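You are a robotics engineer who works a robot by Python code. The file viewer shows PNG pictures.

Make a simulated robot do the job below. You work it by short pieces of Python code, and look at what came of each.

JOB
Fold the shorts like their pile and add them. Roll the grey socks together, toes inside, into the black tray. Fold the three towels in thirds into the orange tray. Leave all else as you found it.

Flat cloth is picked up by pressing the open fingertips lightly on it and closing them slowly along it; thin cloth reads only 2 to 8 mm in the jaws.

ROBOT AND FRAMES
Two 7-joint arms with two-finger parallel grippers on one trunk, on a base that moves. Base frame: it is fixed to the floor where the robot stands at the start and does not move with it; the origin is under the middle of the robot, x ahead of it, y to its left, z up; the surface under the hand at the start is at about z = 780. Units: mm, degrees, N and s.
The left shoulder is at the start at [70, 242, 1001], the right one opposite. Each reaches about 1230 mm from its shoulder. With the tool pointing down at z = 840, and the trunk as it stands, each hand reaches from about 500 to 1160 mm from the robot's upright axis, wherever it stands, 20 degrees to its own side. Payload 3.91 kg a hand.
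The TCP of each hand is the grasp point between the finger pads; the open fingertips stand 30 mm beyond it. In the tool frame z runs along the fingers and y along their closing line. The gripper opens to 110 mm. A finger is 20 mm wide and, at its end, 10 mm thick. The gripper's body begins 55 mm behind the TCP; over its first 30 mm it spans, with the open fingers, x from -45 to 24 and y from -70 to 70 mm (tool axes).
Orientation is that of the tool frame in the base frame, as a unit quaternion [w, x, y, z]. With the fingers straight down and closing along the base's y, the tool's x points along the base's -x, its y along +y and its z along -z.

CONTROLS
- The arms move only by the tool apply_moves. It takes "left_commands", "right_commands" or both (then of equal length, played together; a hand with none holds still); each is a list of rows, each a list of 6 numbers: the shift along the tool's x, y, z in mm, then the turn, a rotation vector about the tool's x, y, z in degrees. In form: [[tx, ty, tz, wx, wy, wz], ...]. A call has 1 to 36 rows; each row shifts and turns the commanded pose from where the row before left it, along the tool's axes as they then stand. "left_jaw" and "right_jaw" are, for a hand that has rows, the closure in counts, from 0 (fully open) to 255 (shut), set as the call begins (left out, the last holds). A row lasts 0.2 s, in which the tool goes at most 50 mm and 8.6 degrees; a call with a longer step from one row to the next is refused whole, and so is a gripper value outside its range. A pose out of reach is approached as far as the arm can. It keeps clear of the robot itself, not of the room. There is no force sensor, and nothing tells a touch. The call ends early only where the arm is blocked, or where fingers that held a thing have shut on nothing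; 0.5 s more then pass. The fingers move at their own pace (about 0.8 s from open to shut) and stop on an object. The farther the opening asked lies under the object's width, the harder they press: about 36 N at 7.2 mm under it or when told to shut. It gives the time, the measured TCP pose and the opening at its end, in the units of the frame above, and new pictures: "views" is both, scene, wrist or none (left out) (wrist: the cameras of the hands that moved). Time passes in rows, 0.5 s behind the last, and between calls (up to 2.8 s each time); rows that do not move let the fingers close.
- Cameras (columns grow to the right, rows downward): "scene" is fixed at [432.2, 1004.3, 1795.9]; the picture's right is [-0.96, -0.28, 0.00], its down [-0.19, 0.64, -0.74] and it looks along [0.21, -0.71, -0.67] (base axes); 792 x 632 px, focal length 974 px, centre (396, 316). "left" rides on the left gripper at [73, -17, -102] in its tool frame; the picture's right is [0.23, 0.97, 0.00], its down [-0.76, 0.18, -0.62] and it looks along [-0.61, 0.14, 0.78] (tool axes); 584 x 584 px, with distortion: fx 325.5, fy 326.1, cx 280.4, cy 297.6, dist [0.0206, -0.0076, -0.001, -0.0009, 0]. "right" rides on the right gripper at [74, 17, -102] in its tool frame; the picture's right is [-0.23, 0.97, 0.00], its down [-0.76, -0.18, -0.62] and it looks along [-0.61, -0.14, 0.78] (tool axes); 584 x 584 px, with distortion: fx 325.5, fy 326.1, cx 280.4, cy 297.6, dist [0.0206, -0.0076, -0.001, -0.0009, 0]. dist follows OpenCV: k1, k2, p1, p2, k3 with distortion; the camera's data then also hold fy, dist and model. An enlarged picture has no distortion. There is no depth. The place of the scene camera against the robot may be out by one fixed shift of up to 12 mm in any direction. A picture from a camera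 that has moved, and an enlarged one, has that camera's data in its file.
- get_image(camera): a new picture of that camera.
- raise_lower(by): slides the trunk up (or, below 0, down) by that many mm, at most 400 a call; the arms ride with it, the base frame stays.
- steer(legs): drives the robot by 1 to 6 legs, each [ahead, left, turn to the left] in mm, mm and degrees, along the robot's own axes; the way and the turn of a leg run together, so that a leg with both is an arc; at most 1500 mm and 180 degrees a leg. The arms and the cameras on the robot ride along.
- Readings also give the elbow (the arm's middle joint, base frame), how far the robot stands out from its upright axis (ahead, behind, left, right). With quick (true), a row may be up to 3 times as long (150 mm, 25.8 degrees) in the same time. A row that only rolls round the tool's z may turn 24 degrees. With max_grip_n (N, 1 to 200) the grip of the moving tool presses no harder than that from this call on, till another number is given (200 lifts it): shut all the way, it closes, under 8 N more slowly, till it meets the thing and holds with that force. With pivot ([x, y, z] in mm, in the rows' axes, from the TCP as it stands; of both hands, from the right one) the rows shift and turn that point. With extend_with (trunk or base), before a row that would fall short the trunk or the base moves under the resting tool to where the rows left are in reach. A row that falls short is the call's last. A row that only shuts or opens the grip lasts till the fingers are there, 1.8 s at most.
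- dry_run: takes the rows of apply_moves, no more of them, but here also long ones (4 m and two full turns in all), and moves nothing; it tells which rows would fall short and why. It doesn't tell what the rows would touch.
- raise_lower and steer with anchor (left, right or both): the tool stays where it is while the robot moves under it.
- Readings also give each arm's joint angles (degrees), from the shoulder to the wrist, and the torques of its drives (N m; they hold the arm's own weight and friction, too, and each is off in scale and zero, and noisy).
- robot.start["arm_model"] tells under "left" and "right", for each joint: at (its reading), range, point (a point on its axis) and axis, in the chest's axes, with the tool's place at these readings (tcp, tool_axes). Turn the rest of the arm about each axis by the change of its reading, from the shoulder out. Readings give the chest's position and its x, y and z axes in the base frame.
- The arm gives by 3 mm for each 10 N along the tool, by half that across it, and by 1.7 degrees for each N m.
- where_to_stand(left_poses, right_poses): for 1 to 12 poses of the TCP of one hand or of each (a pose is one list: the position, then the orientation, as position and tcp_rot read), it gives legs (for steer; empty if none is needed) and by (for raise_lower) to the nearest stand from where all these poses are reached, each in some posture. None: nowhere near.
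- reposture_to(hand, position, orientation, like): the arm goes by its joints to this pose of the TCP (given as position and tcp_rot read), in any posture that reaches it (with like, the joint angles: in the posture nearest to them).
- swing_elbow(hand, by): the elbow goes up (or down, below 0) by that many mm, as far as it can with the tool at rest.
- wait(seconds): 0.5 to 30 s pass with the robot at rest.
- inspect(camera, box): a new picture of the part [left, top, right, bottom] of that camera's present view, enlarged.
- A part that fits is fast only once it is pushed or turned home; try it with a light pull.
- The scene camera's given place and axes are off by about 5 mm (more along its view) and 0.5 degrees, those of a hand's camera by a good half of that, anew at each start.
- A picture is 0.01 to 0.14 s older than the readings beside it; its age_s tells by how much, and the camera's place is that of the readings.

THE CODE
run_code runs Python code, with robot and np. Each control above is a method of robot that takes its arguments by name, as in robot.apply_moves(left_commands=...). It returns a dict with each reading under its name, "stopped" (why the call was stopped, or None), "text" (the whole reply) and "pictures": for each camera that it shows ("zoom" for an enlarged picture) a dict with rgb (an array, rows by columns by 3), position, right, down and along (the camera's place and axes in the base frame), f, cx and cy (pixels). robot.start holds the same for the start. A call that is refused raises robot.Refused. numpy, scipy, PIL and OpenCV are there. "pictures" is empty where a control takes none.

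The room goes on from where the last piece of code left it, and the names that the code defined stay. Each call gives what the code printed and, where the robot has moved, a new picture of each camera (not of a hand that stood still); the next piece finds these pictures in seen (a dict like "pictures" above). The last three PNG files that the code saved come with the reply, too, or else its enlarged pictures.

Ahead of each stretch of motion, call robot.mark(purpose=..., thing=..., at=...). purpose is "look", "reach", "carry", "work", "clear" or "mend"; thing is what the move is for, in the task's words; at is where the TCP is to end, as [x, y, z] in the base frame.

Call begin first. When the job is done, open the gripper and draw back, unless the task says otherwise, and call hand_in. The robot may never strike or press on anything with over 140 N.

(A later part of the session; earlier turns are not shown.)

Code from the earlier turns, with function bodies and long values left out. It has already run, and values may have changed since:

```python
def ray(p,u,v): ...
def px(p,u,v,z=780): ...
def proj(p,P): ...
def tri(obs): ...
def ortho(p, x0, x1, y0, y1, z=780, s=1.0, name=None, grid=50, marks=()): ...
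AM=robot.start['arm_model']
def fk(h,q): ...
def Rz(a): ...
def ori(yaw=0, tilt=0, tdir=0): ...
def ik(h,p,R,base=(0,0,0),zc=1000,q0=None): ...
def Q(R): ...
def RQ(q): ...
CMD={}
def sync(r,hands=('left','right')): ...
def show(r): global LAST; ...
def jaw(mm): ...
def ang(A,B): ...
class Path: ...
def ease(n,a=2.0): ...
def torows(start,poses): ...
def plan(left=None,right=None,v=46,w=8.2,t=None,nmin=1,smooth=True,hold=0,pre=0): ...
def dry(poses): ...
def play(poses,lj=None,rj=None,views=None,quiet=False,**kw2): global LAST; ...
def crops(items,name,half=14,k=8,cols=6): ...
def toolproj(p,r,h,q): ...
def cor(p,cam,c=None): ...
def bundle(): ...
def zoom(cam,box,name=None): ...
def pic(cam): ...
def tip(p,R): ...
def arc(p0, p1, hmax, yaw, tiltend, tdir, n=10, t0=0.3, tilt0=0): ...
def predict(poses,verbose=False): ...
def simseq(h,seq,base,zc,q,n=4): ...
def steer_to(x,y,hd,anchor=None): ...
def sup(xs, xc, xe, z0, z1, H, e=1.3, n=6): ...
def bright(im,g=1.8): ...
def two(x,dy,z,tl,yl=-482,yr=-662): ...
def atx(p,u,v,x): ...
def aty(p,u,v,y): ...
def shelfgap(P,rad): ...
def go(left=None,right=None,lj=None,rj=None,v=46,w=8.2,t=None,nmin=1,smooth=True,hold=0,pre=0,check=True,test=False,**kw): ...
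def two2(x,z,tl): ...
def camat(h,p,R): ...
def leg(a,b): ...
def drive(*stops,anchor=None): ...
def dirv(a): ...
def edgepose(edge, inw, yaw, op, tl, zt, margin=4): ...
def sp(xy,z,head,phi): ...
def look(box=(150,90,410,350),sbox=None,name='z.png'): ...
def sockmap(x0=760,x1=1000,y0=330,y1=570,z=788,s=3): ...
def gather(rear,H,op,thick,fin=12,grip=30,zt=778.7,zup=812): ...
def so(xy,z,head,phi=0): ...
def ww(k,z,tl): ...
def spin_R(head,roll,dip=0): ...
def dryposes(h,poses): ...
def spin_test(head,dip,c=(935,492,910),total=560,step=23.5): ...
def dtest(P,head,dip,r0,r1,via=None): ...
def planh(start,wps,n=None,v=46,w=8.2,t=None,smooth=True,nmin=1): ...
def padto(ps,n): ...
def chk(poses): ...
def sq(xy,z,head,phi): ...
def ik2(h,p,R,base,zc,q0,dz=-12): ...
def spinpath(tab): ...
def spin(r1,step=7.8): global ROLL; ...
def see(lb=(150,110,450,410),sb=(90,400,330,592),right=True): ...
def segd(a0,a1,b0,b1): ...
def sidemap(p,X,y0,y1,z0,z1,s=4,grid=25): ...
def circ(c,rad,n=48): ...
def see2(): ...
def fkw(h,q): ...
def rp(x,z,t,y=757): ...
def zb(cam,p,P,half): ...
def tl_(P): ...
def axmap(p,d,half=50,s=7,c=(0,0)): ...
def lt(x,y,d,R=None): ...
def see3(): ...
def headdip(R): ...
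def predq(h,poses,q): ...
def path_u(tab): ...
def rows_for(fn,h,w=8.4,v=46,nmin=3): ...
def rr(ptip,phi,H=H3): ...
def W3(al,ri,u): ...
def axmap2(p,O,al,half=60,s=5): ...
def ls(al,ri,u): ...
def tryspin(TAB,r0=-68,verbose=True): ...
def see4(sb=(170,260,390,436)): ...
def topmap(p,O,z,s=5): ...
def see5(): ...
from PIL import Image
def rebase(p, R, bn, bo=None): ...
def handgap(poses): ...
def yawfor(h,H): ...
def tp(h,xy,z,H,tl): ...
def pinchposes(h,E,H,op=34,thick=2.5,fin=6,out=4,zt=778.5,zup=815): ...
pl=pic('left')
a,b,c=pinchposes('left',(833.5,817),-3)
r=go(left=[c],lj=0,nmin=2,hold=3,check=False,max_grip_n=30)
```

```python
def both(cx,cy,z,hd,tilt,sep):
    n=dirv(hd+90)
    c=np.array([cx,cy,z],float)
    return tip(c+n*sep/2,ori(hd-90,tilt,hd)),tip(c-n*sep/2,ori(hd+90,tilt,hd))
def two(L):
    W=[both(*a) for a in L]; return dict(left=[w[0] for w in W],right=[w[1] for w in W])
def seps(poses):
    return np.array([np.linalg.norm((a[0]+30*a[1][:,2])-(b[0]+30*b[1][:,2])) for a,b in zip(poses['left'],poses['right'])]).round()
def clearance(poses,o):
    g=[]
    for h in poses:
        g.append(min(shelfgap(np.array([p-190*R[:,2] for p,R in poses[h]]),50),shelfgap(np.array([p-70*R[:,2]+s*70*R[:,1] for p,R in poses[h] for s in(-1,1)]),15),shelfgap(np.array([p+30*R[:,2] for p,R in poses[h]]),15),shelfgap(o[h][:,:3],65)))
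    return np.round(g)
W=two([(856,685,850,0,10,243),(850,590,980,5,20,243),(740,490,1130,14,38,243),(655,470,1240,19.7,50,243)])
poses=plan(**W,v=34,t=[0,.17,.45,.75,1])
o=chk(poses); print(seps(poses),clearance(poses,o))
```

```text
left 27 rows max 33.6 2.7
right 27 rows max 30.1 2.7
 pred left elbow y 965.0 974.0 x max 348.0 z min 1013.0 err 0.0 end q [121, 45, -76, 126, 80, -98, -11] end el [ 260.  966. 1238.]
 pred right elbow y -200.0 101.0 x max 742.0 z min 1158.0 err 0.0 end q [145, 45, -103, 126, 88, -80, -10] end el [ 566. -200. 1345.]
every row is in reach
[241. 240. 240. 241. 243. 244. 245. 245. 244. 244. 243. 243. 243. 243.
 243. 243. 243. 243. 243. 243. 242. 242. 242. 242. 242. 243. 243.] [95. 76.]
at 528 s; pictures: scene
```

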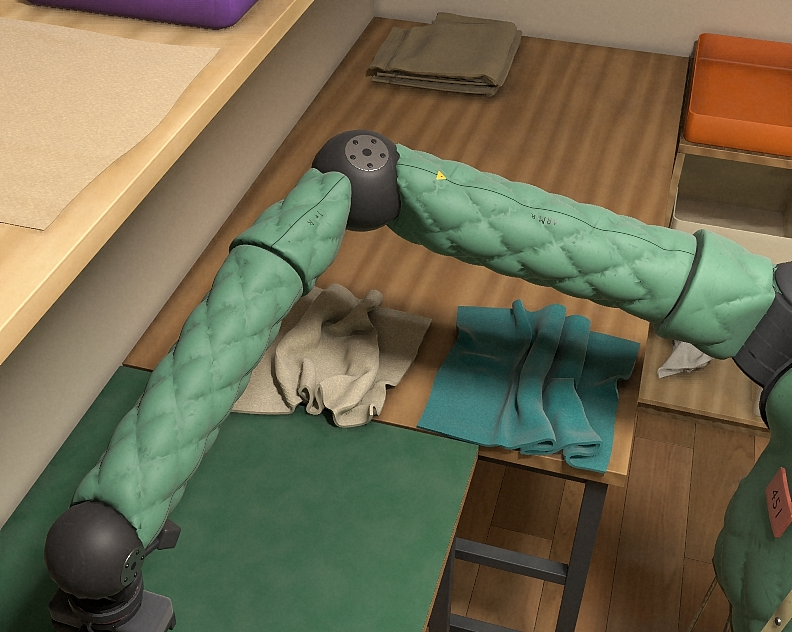

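```python
print(AM['right']['range'])
robot.mark(purpose='carry',thing='terracotta towel',at=[655,470,1260])
r=play(poses)
```

```text
[[-66.0, 170.0], [-23.0, 147.0], [-147.0, 147.0], [2.0, 144.0], [-164.0, 164.0], [-115.0, 115.0], [-172.0, 172.0]]
t 534.2 stopped: None base [64.5, 260.0, 19.7] chest z 1027.4
  left [592.2, 577.3, 1257.6] cmd [ 592.4  576.6 1259.3] gap 3.9 q [121, 45, -76, 126, 79, -98, -11] el [250.0, 964.0, 1247.0]
  right [675.4, 347.3, 1257.7] cmd [ 674.3  347.9 1259.3] gap 3.9 q [145, 46, -104, 127, 86, -80, -9] el [557.0, -204.0, 1353.0]
at 534 s; pictures: scene, right, left
```

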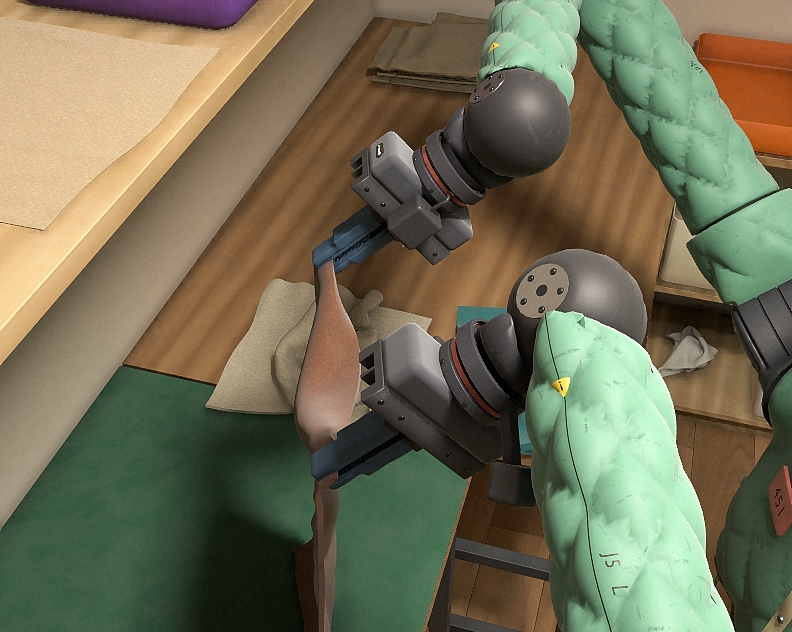

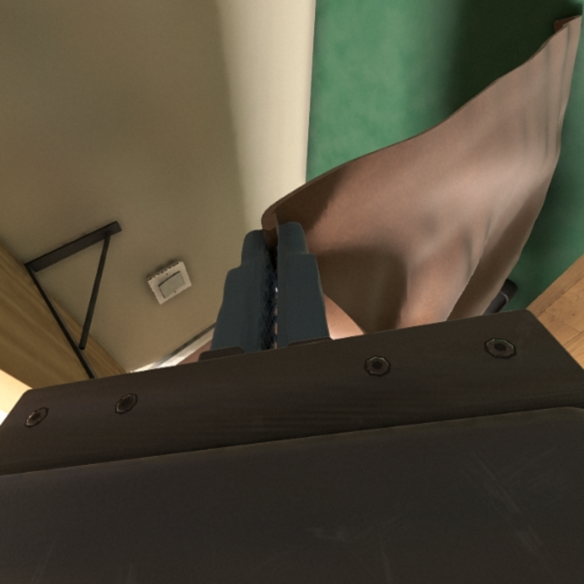

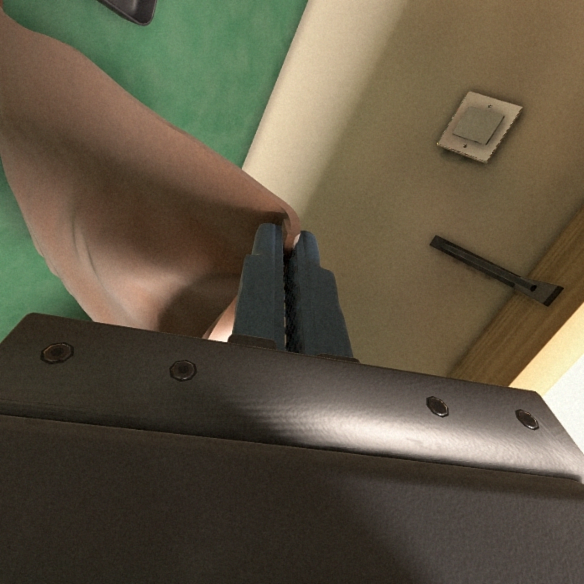

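```python
ps=pic('scene'); pr=pic('right')
z=zoom('scene',[240,230,440,630],'z.png'); z2=zoom('right',[483,0,583,100],'z2.png'); z3=zoom('scene',[260,500,390,631],'z3.png')
print(px(ps,295,547),px(pr,556,20),px(pr,580,14))
```

```text
[755.11181751 356.29711561 780.        ] [756.10678113 364.11395094 780.        ] [737.1141454  355.72717182 780.        ]
at 539 s; pictures: z.png, z2.png, z3.png
```

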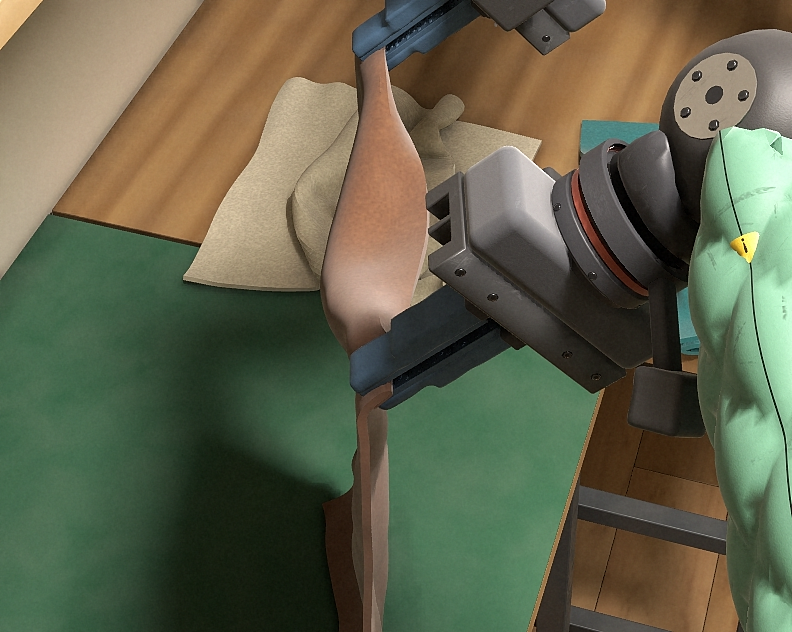

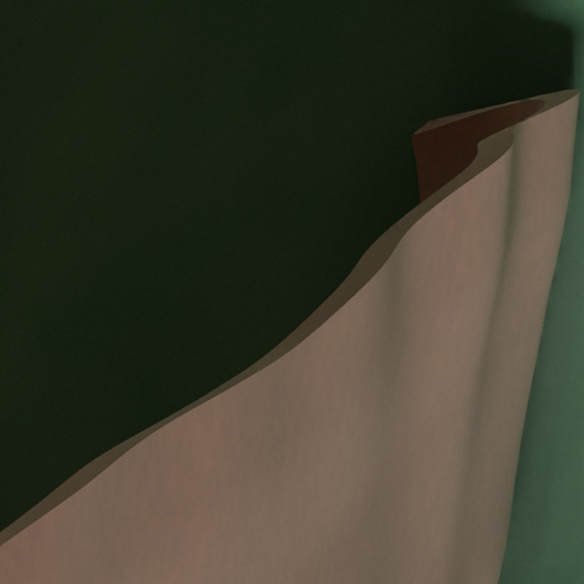

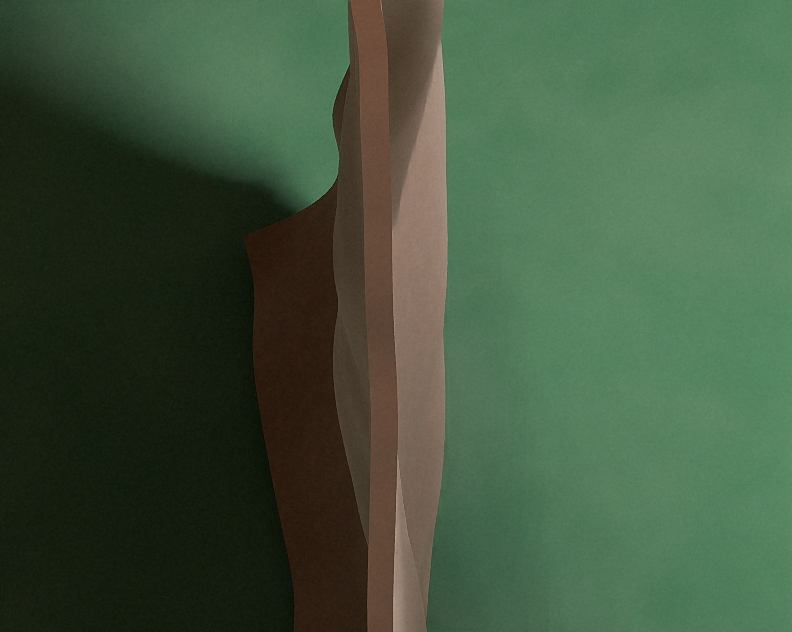

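```python
W=two([(640,455,1290,14,54,252),(615,425,1300,5,56,258)])
poses=plan(**W,v=18)
o=chk(poses); print(seps(poses),clearance(poses,o))
if o['right'][:,3].max()<1 and o['left'][:,3].max()<1:
    r=play(poses)
    z=zoom('scene',[200,170,500,630],'z.png')
```

```text
left 10 rows max 15.1 2.2
right 10 rows max 16.1 2.4
 pred left elbow y 965.0 970.0 x max 258.0 z min 1241.0 err 0.0 end q [122, 46, -70, 125, 82, -89, -23] end el [ 247.  970. 1242.]
 pred right elbow y -215.0 -200.0 x max 562.0 z min 1348.0 err 0.0 end q [155, 44, -102, 129, 92, -94, 2] end el [ 504. -215. 1388.]
every row is in reach
[244. 245. 247. 249. 251. 253. 254. 256. 257. 258.] [131.  81.]
t 544.2 stopped: None base [64.5, 260.0, 19.7] chest z 1026.8
  left [579.2, 551.6, 1314.6] cmd [ 579.   551.3 1316.8] gap 3.9 q [122, 46, -71, 126, 80, -89, -22] el [237.0, 969.0, 1250.1]
  right [602.7, 293.9, 1315.1] cmd [ 601.5  294.3 1316.8] gap 3.9 q [155, 45, -102, 130, 91, -93, 3] el [498.0, -220.0, 1394.0]
at 544 s; pictures: scene, right, left, z.png
```

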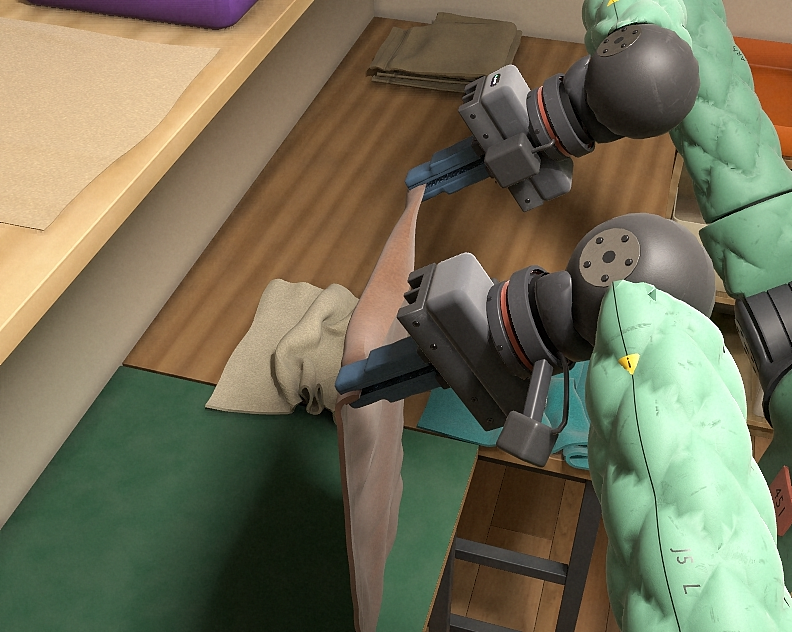

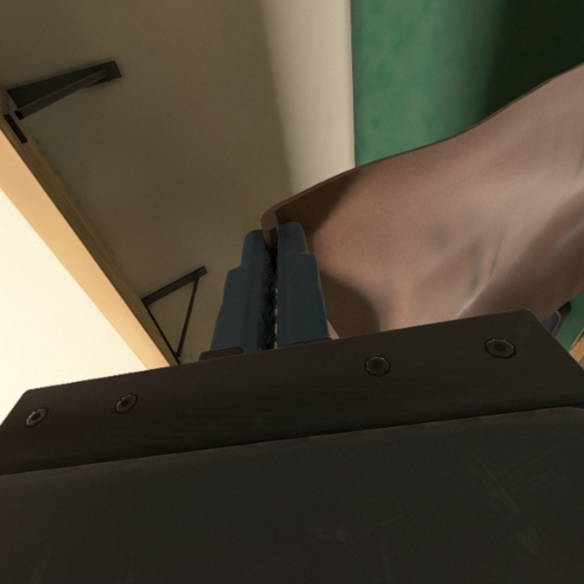

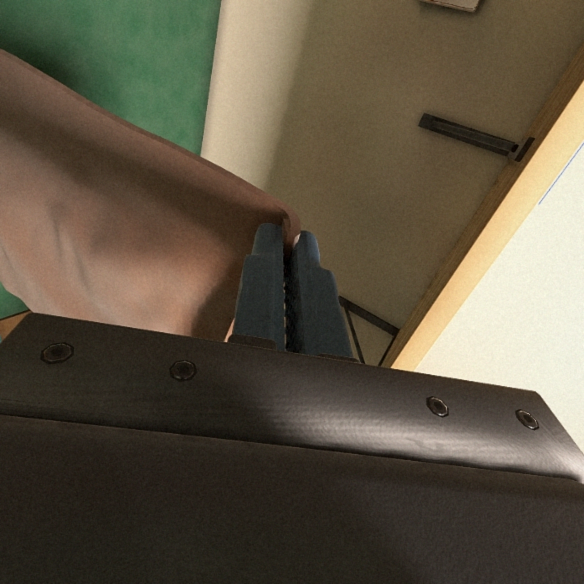

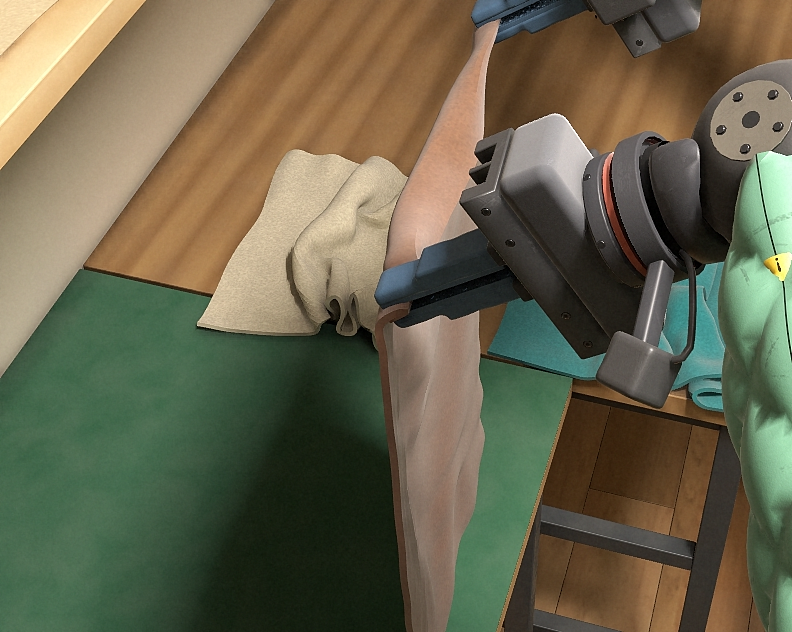

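```python
ps=pic('scene')
for zz in (780,800,820,850,900,1000): print(zz,proj(ps,np.array([626,283,zz])).round(),proj(ps,np.array([612,425,zz])).round())
z=zoom('scene',[320,440,480,630],'z.png')
```

```text
780 [411. 525.] [389. 624.]
800 [411. 515.] [389. 615.]
820 [412. 505.] [389. 605.]
850 [412. 490.] [389. 590.]
900 [412. 463.] [389. 564.]
1000 [413. 405.] [388. 506.]
at 548 s; pictures: z.png
```

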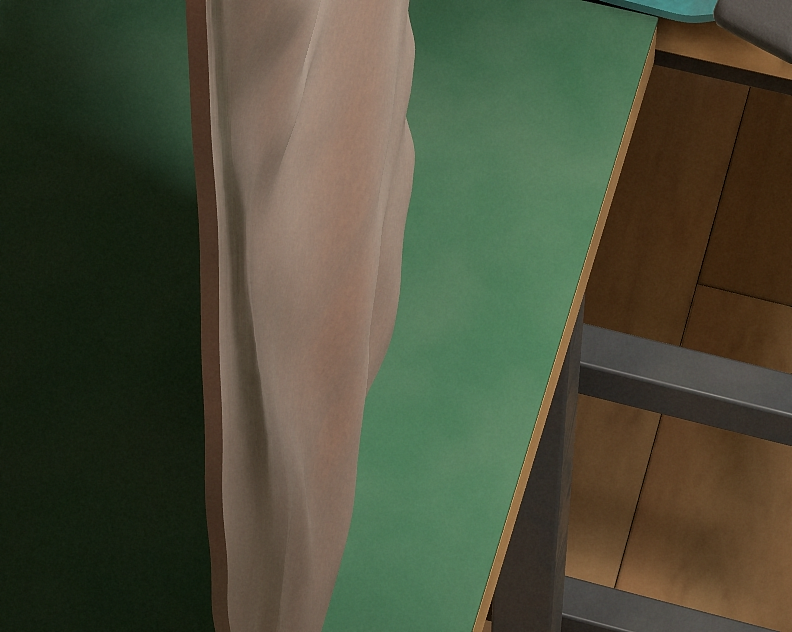

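```python
HD=5; u_=dirv(HD)
def lay(s,z,tilt,sep=258): 
    c=np.array([615,425,0.])+u_*s; return (c[0],c[1],z,HD,tilt,sep)
robot.mark(purpose='work',thing='terracotta towel',at=[1000,460,950])
W=two([lay(10,1285,56),lay(55,1262,54),lay(145,1175,46)])
poses=plan(**W,v=20,t=[0,.15,.45,1])
o=chk(poses); print(seps(poses),clearance(poses,o))
r=play(poses)
ps=pic('scene')
Image.fromarray(ortho(ps,560,900,230,620,z=783,s=2,grid=50)).save('o.png')
```

```text
left 15 rows max 19.5 1.1
right 15 rows max 19.5 1.1
 pred left elbow y 953.0 971.0 x max 326.0 z min 1187.0 err 0.0 end q [112, 40, -79, 115, 76, -83, -27] end el [ 326.  953. 1187.]
 pred right elbow y -215.0 -204.0 x max 582.0 z min 1323.0 err 0.0 end q [142, 46, -111, 124, 83, -85, -2] end el [ 582. -204. 1323.]
every row is in reach
[258. 258. 258. 258. 258. 258. 258. 258. 258. 258. 258. 258. 258. 258.
 258.] [85. 68.]
t 551.6 stopped: None base [64.5, 260.0, 19.7] chest z 1026.5
  left [727.2, 564.0, 1194.7] cmd [ 726.7  564.3 1195.8] gap 3.9 q [112, 40, -80, 116, 75, -83, -27] el [315.0, 952.0, 1196.0]
  right [750.6, 306.2, 1194.4] cmd [ 749.2  307.2 1195.8] gap 3.9 q [142, 47, -111, 125, 82, -85, -2] el [575.0, -209.0, 1327.0]
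at 552 s; pictures: scene, right, left, o.png
```

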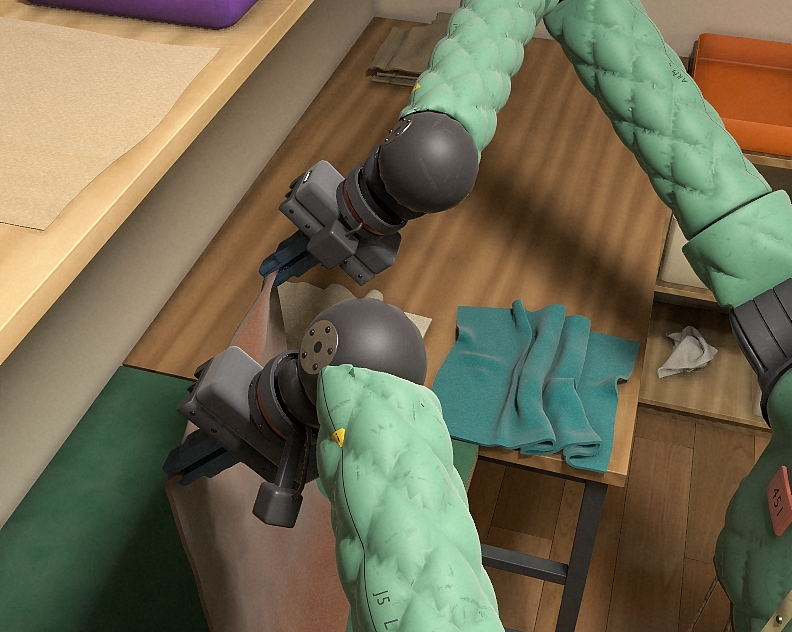

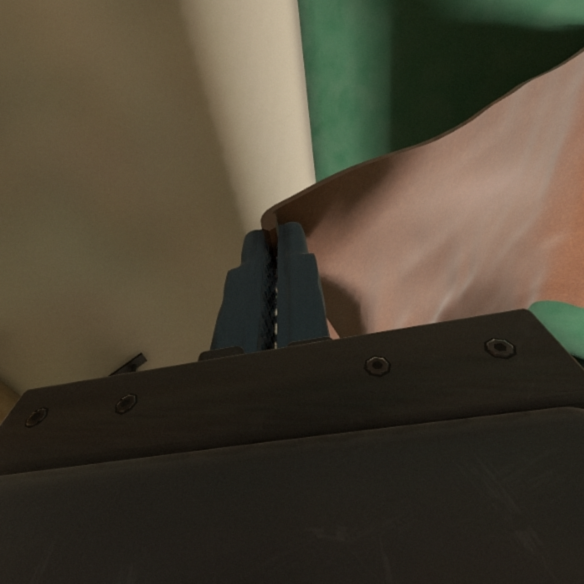

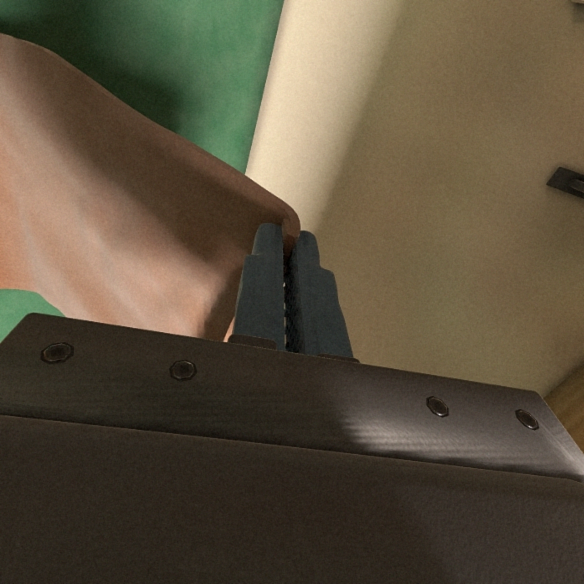

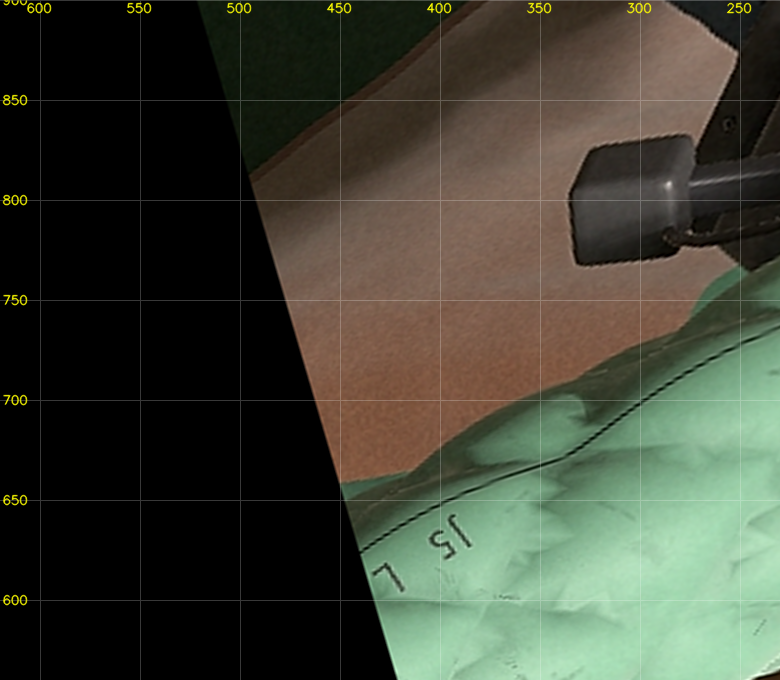

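```python
W=two([lay(395,925,20)])
poses=plan(**W,v=30)
o=chk(poses); print(seps(poses),clearance(poses,o))
r=play(poses)
ps=pic('scene'); pl=pic('left'); pr=pic('right')
Image.fromarray(np.hstack([ortho(pl,600,1100,400,680,z=783,s=1.5,grid=50),ortho(pr,600,1100,220,500,z=783,s=1.5,grid=50),ortho(ps,600,1100,220,500,z=783,s=1.5,grid=50)])).save('o.png')
```

```text
left 14 rows max 29.7 2.2
right 14 rows max 29.7 2.2
 pred left elbow y 831.0 952.0 x max 492.0 z min 1081.0 err 0.0 end q [96, 20, -89, 74, 83, -80, -50] end el [ 492.  831. 1081.]
 pred right elbow y -203.0 -110.0 x max 703.0 z min 1194.0 err 0.0 end q [116, 40, -116, 91, 92, -72, -26] end el [ 703. -110. 1194.]
every row is in reach
[258. 258. 258. 258. 258. 258. 258. 258. 258. 258. 258. 258. 258. 258.] [67. 60.]
t 556.7 stopped: None base [64.5, 260.0, 19.7] chest z 1027.1
  left [987.8, 587.1, 951.6] cmd [987.  587.  953.2] gap 3.9 q [97, 20, -89, 74, 82, -80, -50] el [480.0, 830.0, 1091.0]
  right [1011.4, 329.6, 951.4] cmd [1009.5  330.   953.2] gap 3.9 q [117, 40, -117, 92, 91, -71, -25] el [693.0, -112.0, 1208.0]
at 557 s; pictures: scene, right, left, o.png
```

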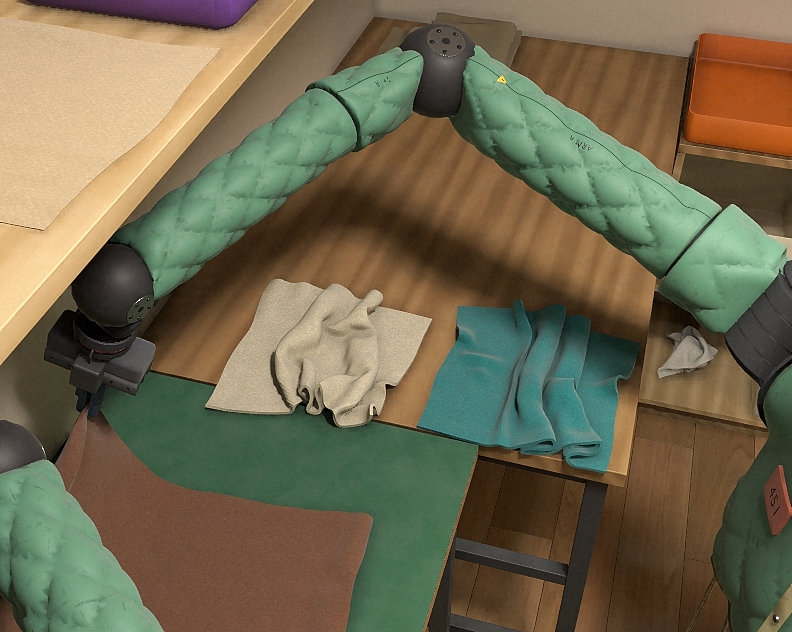

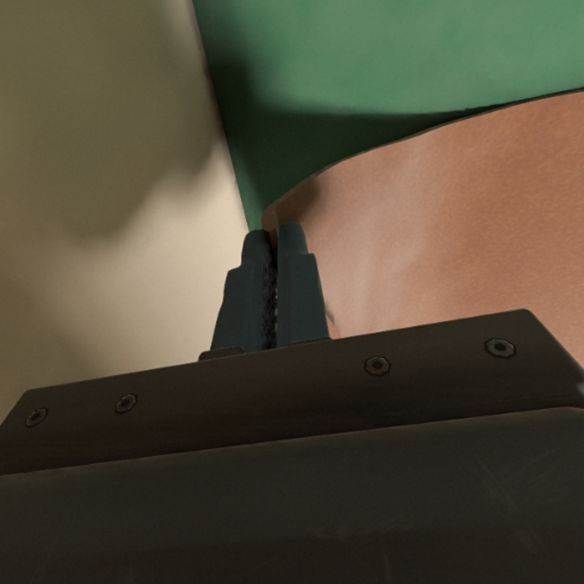

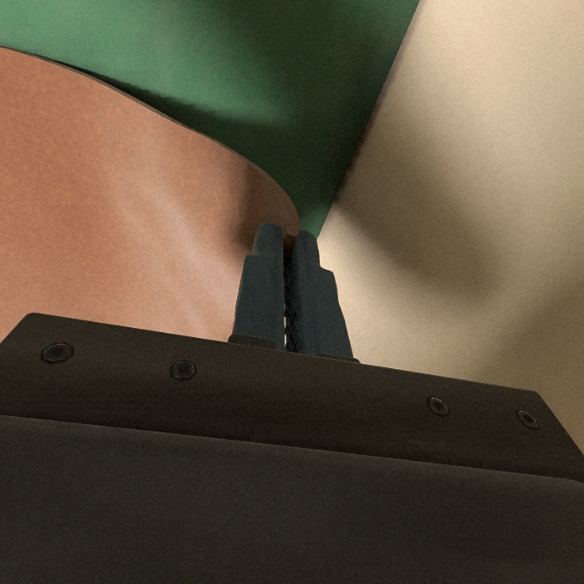

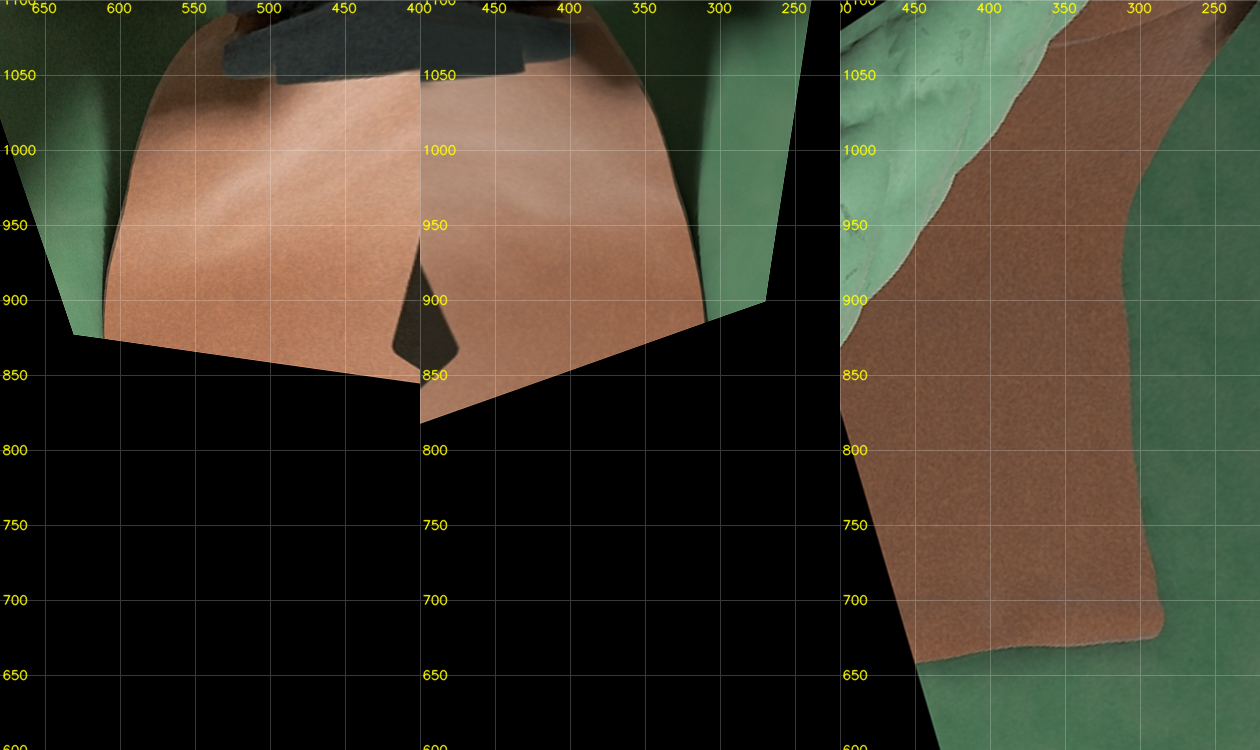

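```python
z=zoom('scene',[290,490,410,631],'z.png')
z2=zoom('scene',[330,495,395,560],'z2.png')
```

```text
at 557 s; pictures: z.png, z2.png
```

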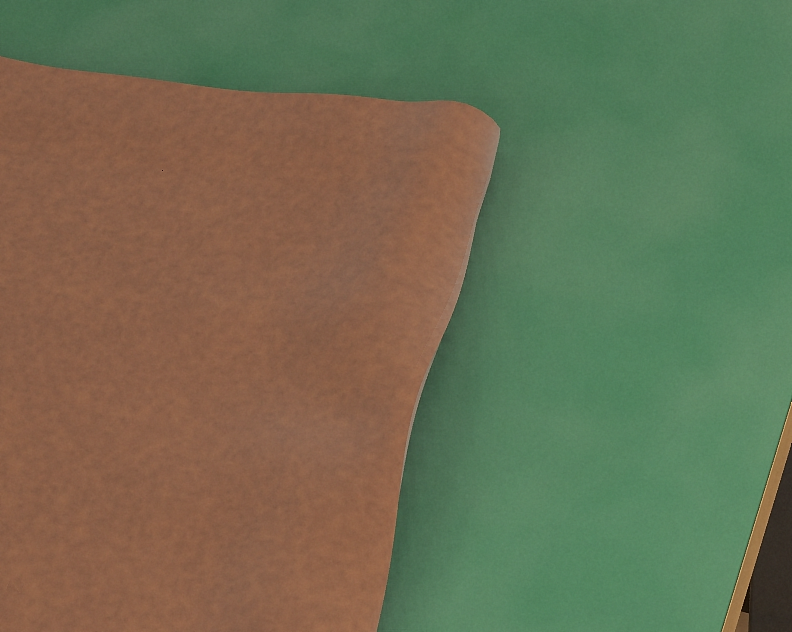

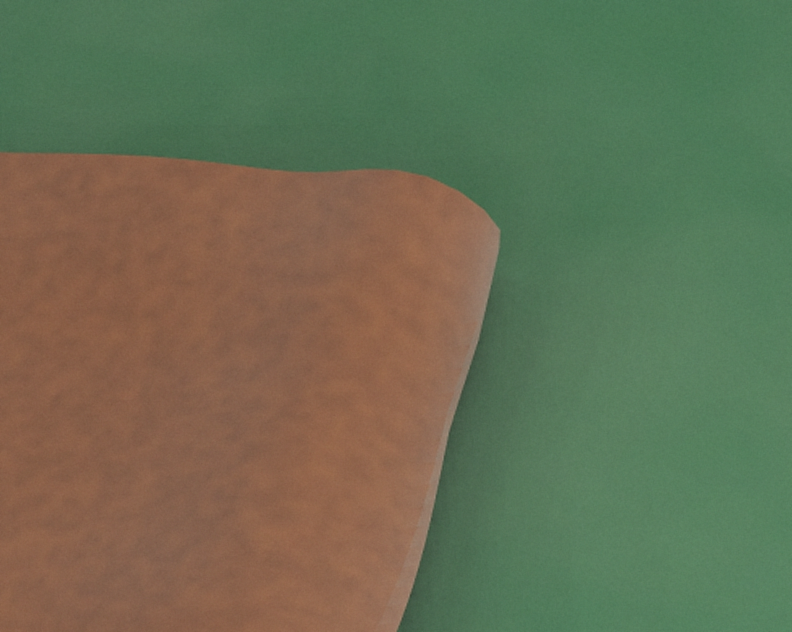

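```python
def lay0(x,z,tilt,hd=0,sep=264,y=430): return (x,y,z,hd,tilt,sep)
Wa=two([(830,445,1105,4,36,260),(660,432,1262,2,54,262),lay0(555,1275,52,sep=264),lay0(528,1255,48),lay0(530,1222,46)])
poses=plan(**Wa,v=40,t=[0,.33,.64,.82,.91,1])
o=chk(poses); print(seps(poses),clearance(poses,o))
print(o['right'][:,4:].round()[-10:]); print(o['left'][:,4:].round()[-4:])
```

```text
left 23 rows max 39.0 2.8
right 23 rows max 39.8 2.8
 pred left elbow y 837.0 1001.0 x max 487.0 z min 1085.0 err 0.0 end q [120, 53, -69, 134, 93, -89, -24] end el [ 201. 1001. 1207.]
 pred right elbow y -204.0 -113.0 x max 700.0 z min 1201.0 err 0.0 end q [157, 40, -99, 136, 107, -96, 17] end el [ 493. -186. 1416.]
every row is in reach
[258. 258. 259. 259. 259. 259. 260. 260. 260. 260. 261. 261. 261. 262.
 262. 263. 264. 264. 264. 264. 264. 264. 264.] [59. 50.]
[[ 151.   44. -106.  128.   88.  -92.    3.]
 [ 153.   44. -105.  129.   90.  -94.    6.]
 [ 155.   43. -103.  131.   94.  -96.    8.]
 [ 156.   42. -101.  132.   98.  -97.   10.]
 [ 158.   41. -100.  132.  101.  -98.   12.]
 [ 159.   40.  -99.  133.  104.  -98.   13.]
 [ 158.   40.  -99.  134.  107.  -97.   15.]
 [ 158.   40.  -99.  135.  107.  -97.   16.]
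 [ 157.   40.  -99.  136.  107.  -96.   17.]
 [ 157.   40.  -99.  136.  107.  -96.   17.]]
[[121.  52. -68. 132.  94. -90. -25.]
 [121.  53. -68. 132.  94. -90. -25.]
 [120.  53. -69. 133.  93. -89. -25.]
 [120.  53. -69. 134.  93. -89. -24.]]
at 557 s; pictures: scene
```

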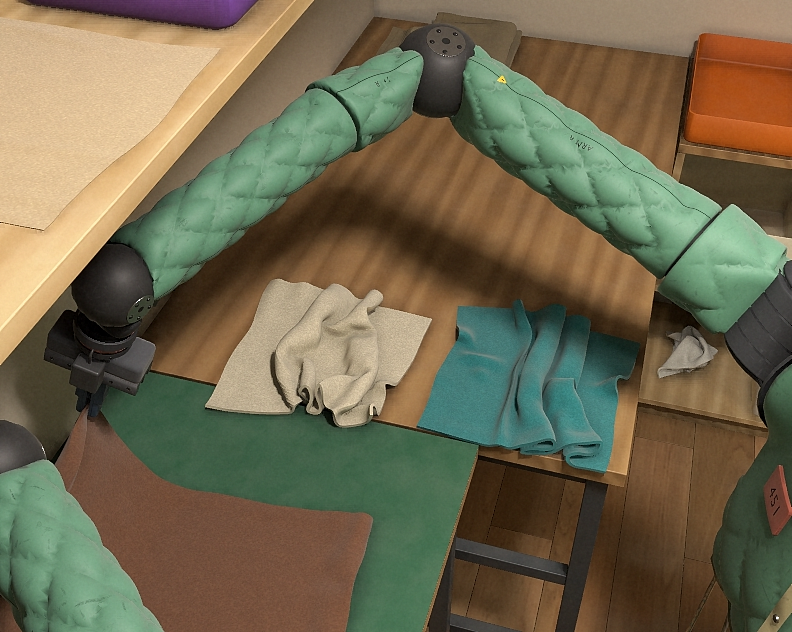

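```python
robot.mark(purpose='mend',thing='terracotta towel',at=[510,430,1243])
r=play(poses)
z=zoom('scene',[340,400,560,631],'z.png')
```

```text
t 562.5 stopped: None base [64.5, 260.0, 19.7] chest z 1027.3
  left [509.2, 562.3, 1241.6] cmd [ 508.4  562.  1242.8] gap 3.9 q [120, 53, -70, 134, 92, -88, -24] el [191.0, 1000.0, 1215.0]
  right [510.3, 297.2, 1240.8] cmd [ 508.4  298.  1242.8] gap 3.9 q [156, 41, -100, 138, 105, -95, 18] el [491.0, -189.0, 1421.0]
at 563 s; pictures: scene, right, left, z.png
```

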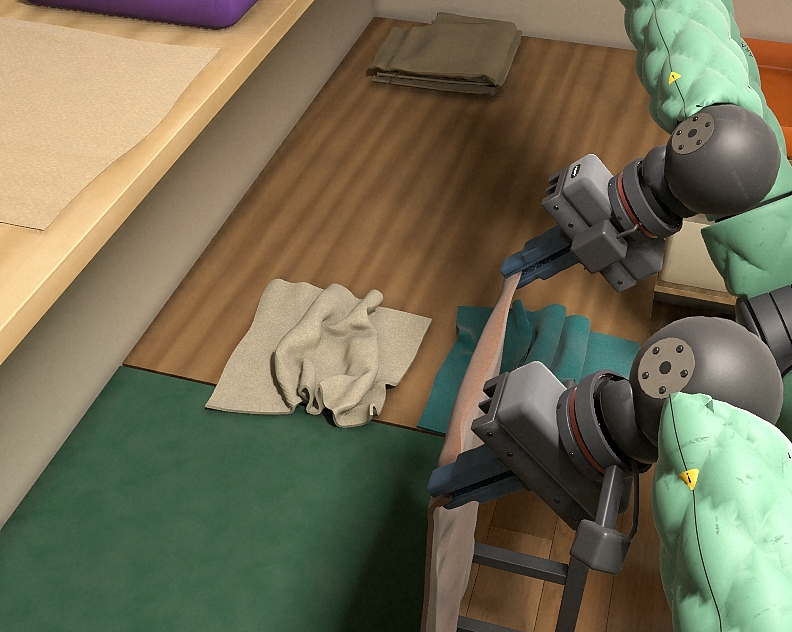

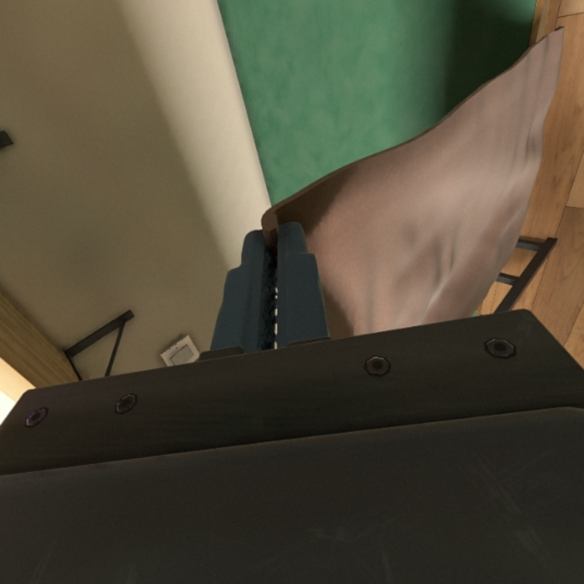

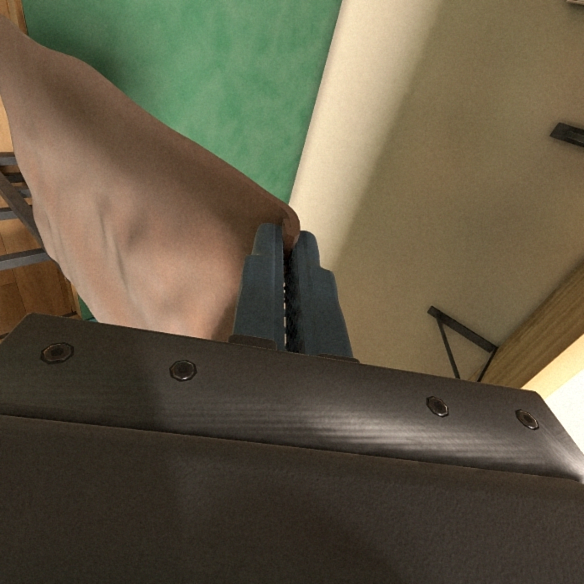

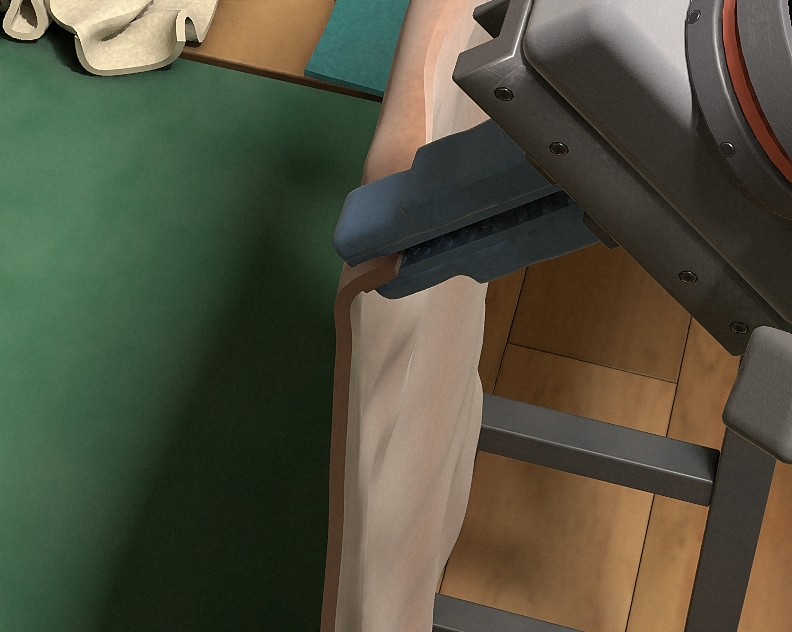

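```python
pr=pic('right'); print([aty(pr,563,27,y).round() for y in (270,280,290)],atx(pr,563,27,545).round())
robot.mark(purpose='work',thing='terracotta towel',at=[980,430,950])
W=two([lay0(640,1203,46),lay0(985,925,20)])
poses=plan(**W,v=32,t=[0,.22,1])
o=chk(poses); print(seps(poses),clearance(poses,o))
r=play(poses)
ps=pic('scene'); pl=pic('left'); pr=pic('right')
Image.fromarray(np.hstack([ortho(pl,550,1100,400,680,z=783,s=1.5,grid=50),ortho(pr,550,1100,220,500,z=783,s=1.5,grid=50),ortho(ps,550,1100,220,500,z=783,s=1.5,grid=50)])).save('o.png')
z=zoom('scene',[340,480,470,631],'z.png')
```

```text
[array([508., 270., 940.]), array([527., 280., 861.]), array([545., 290., 782.])] [545. 290. 782.]
left 24 rows max 30.6 1.5
right 24 rows max 30.6 1.5
 pred left elbow y 832.0 1000.0 x max 491.0 z min 1083.0 err 0.0 end q [97, 20, -89, 77, 84, -79, -52] end el [ 491.  832. 1083.]
 pred right elbow y -202.0 -145.0 x max 687.0 z min 1202.0 err 0.0 end q [118, 43, -118, 98, 90, -73, -18] end el [ 687. -145. 1202.]
every row is in reach
[264. 264. 264. 264. 264. 264. 264. 264. 264. 264. 264. 264. 264. 264.
 264. 264. 264. 264. 264. 264. 264. 264. 264. 264.] [49. 49.]
t 570.2 stopped: None base [64.5, 260.0, 19.7] chest z 1027.7
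  left [975.1, 562.7, 951.7] cmd [974.7 562.  953.2] gap 3.9 q [97, 20, -88, 77, 83, -79, -52] el [480.0, 831.0, 1092.0]
  right [975.5, 297.8, 951.8] cmd [974.7 298.  953.2] gap 3.9 q [119, 44, -118, 98, 90, -73, -18] el [676.0, -148.0, 1214.0]
at 571 s; pictures: scene, right, left, o.png, z.png
```

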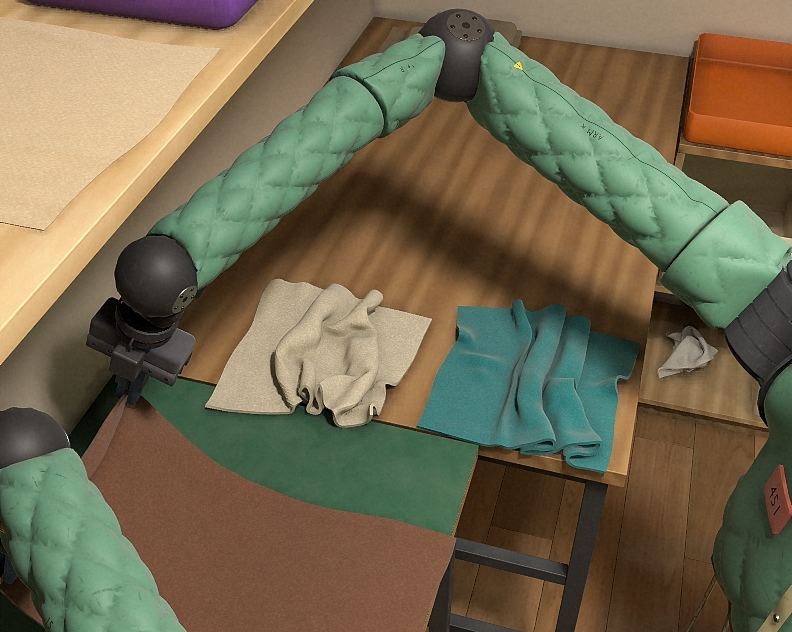

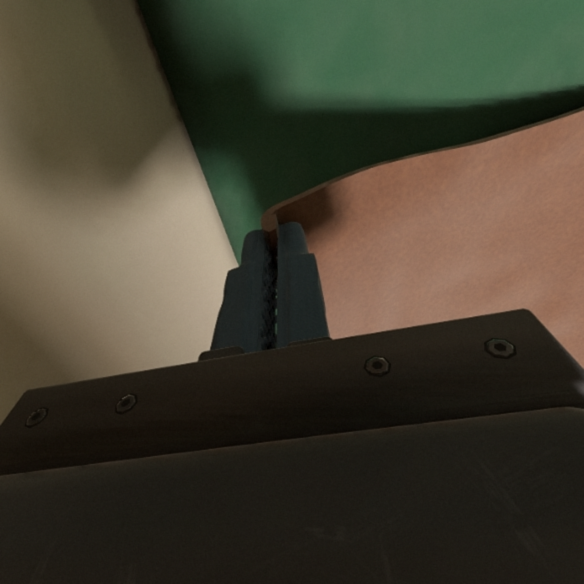

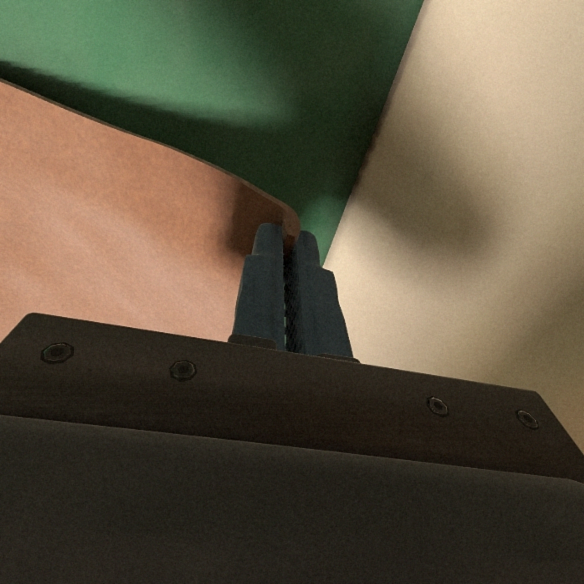

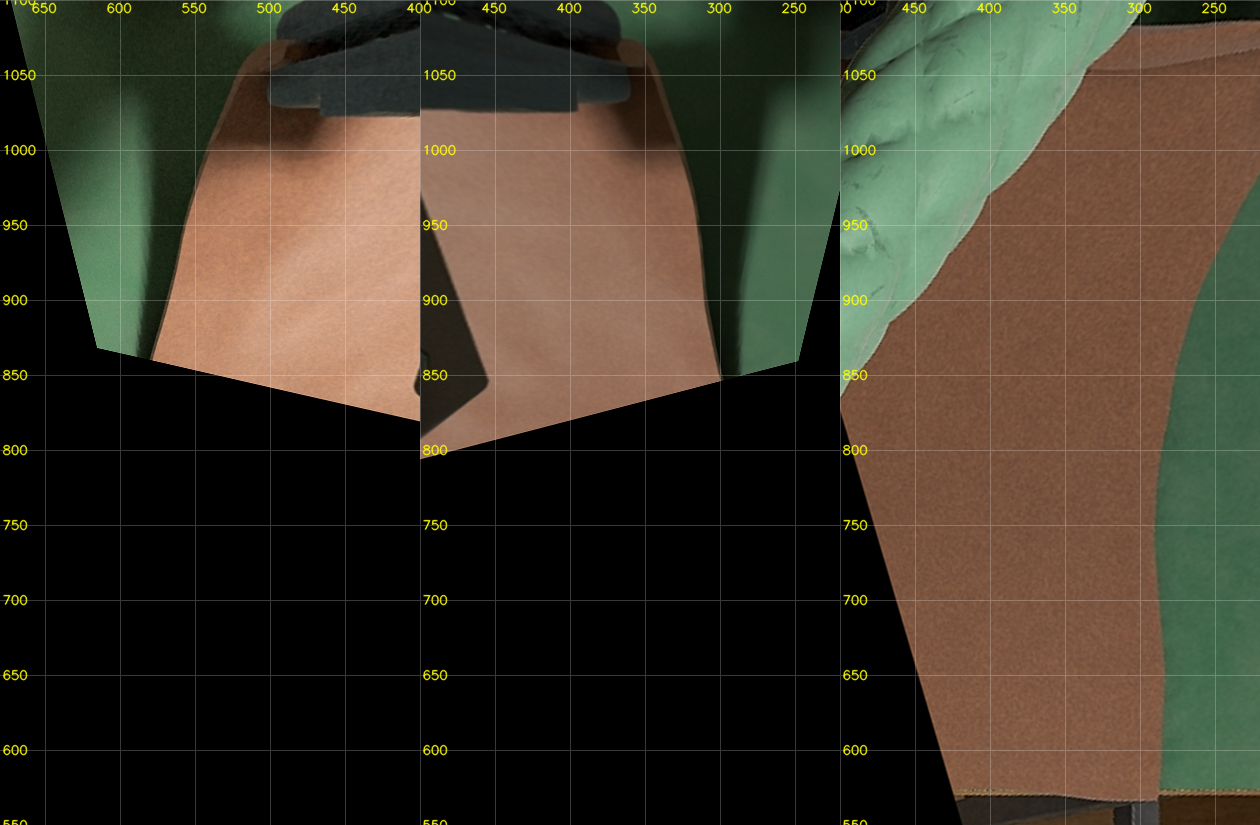

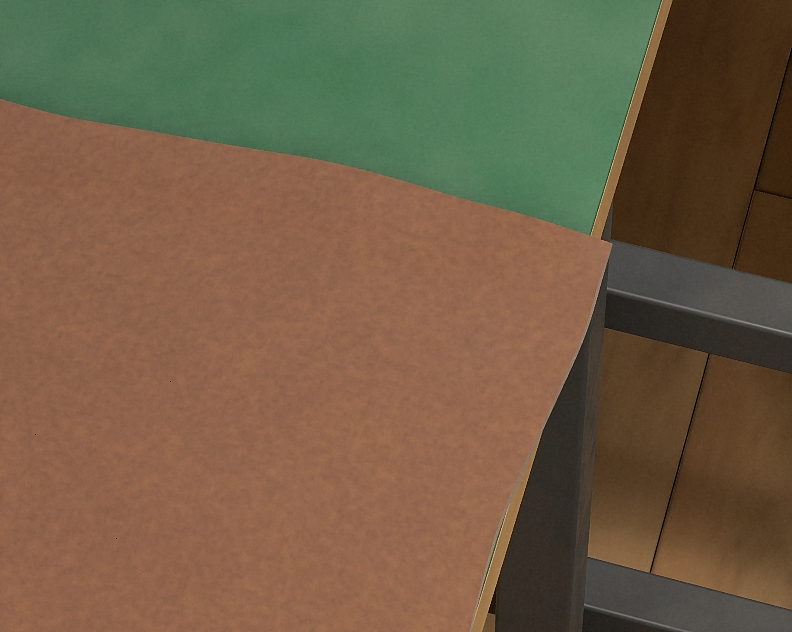

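```python
W=two([lay0(1024,915,20),lay0(1000,897,20),lay0(945,893,20),lay0(808,800,16)])
poses=plan(**W,v=22,t=[0,.2,.32,.48,1])
o=chk(poses); print(seps(poses),clearance(poses,o)); print(max((p+30*R[:,2])[0] for p,R in poses['right']))
r=play(poses)
ps=pic('scene'); pl=pic('left'); pr=pic('right')
Image.fromarray(np.hstack([ortho(pl,550,1000,480,660,z=785,s=1.8,grid=50),ortho(pr,550,1000,220,400,z=785,s=1.8,grid=50),ortho(ps,550,1000,220,500,z=785,s=1.8,grid=50)])).save('o.png')
```

```text
left 19 rows max 21.3 0.5
right 19 rows max 21.3 0.5
 pred left elbow y 803.0 928.0 x max 512.0 z min 1029.0 err 0.0 end q [91, 34, -93, 105, 78, -78, -37] end el [ 407.  928. 1029.]
 pred right elbow y -174.0 -129.0 x max 697.0 z min 1171.0 err 0.0 end q [116, 47, -122, 121, 82, -71, 3] end el [ 686. -172. 1171.]
every row is in reach
[264. 264. 264. 264. 264. 264. 264. 264. 264. 264. 264. 264. 264. 264.
 264. 264. 264. 264. 264.] [162. 121.]
1023.5869122735601
t 574.8 stopped: None base [64.5, 260.0, 19.7] chest z 1025.2
  left [800.3, 563.2, 827.5] cmd [799.7 562.  828.8] gap 3.9 q [92, 34, -93, 105, 78, -77, -37] el [396.0, 926.0, 1041.0]
  right [800.6, 298.1, 827.9] cmd [799.7 298.  828.8] gap 3.9 q [116, 47, -122, 121, 81, -70, 3] el [676.0, -174.0, 1180.0]
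at 575 s; pictures: scene, right, left, o.png
```

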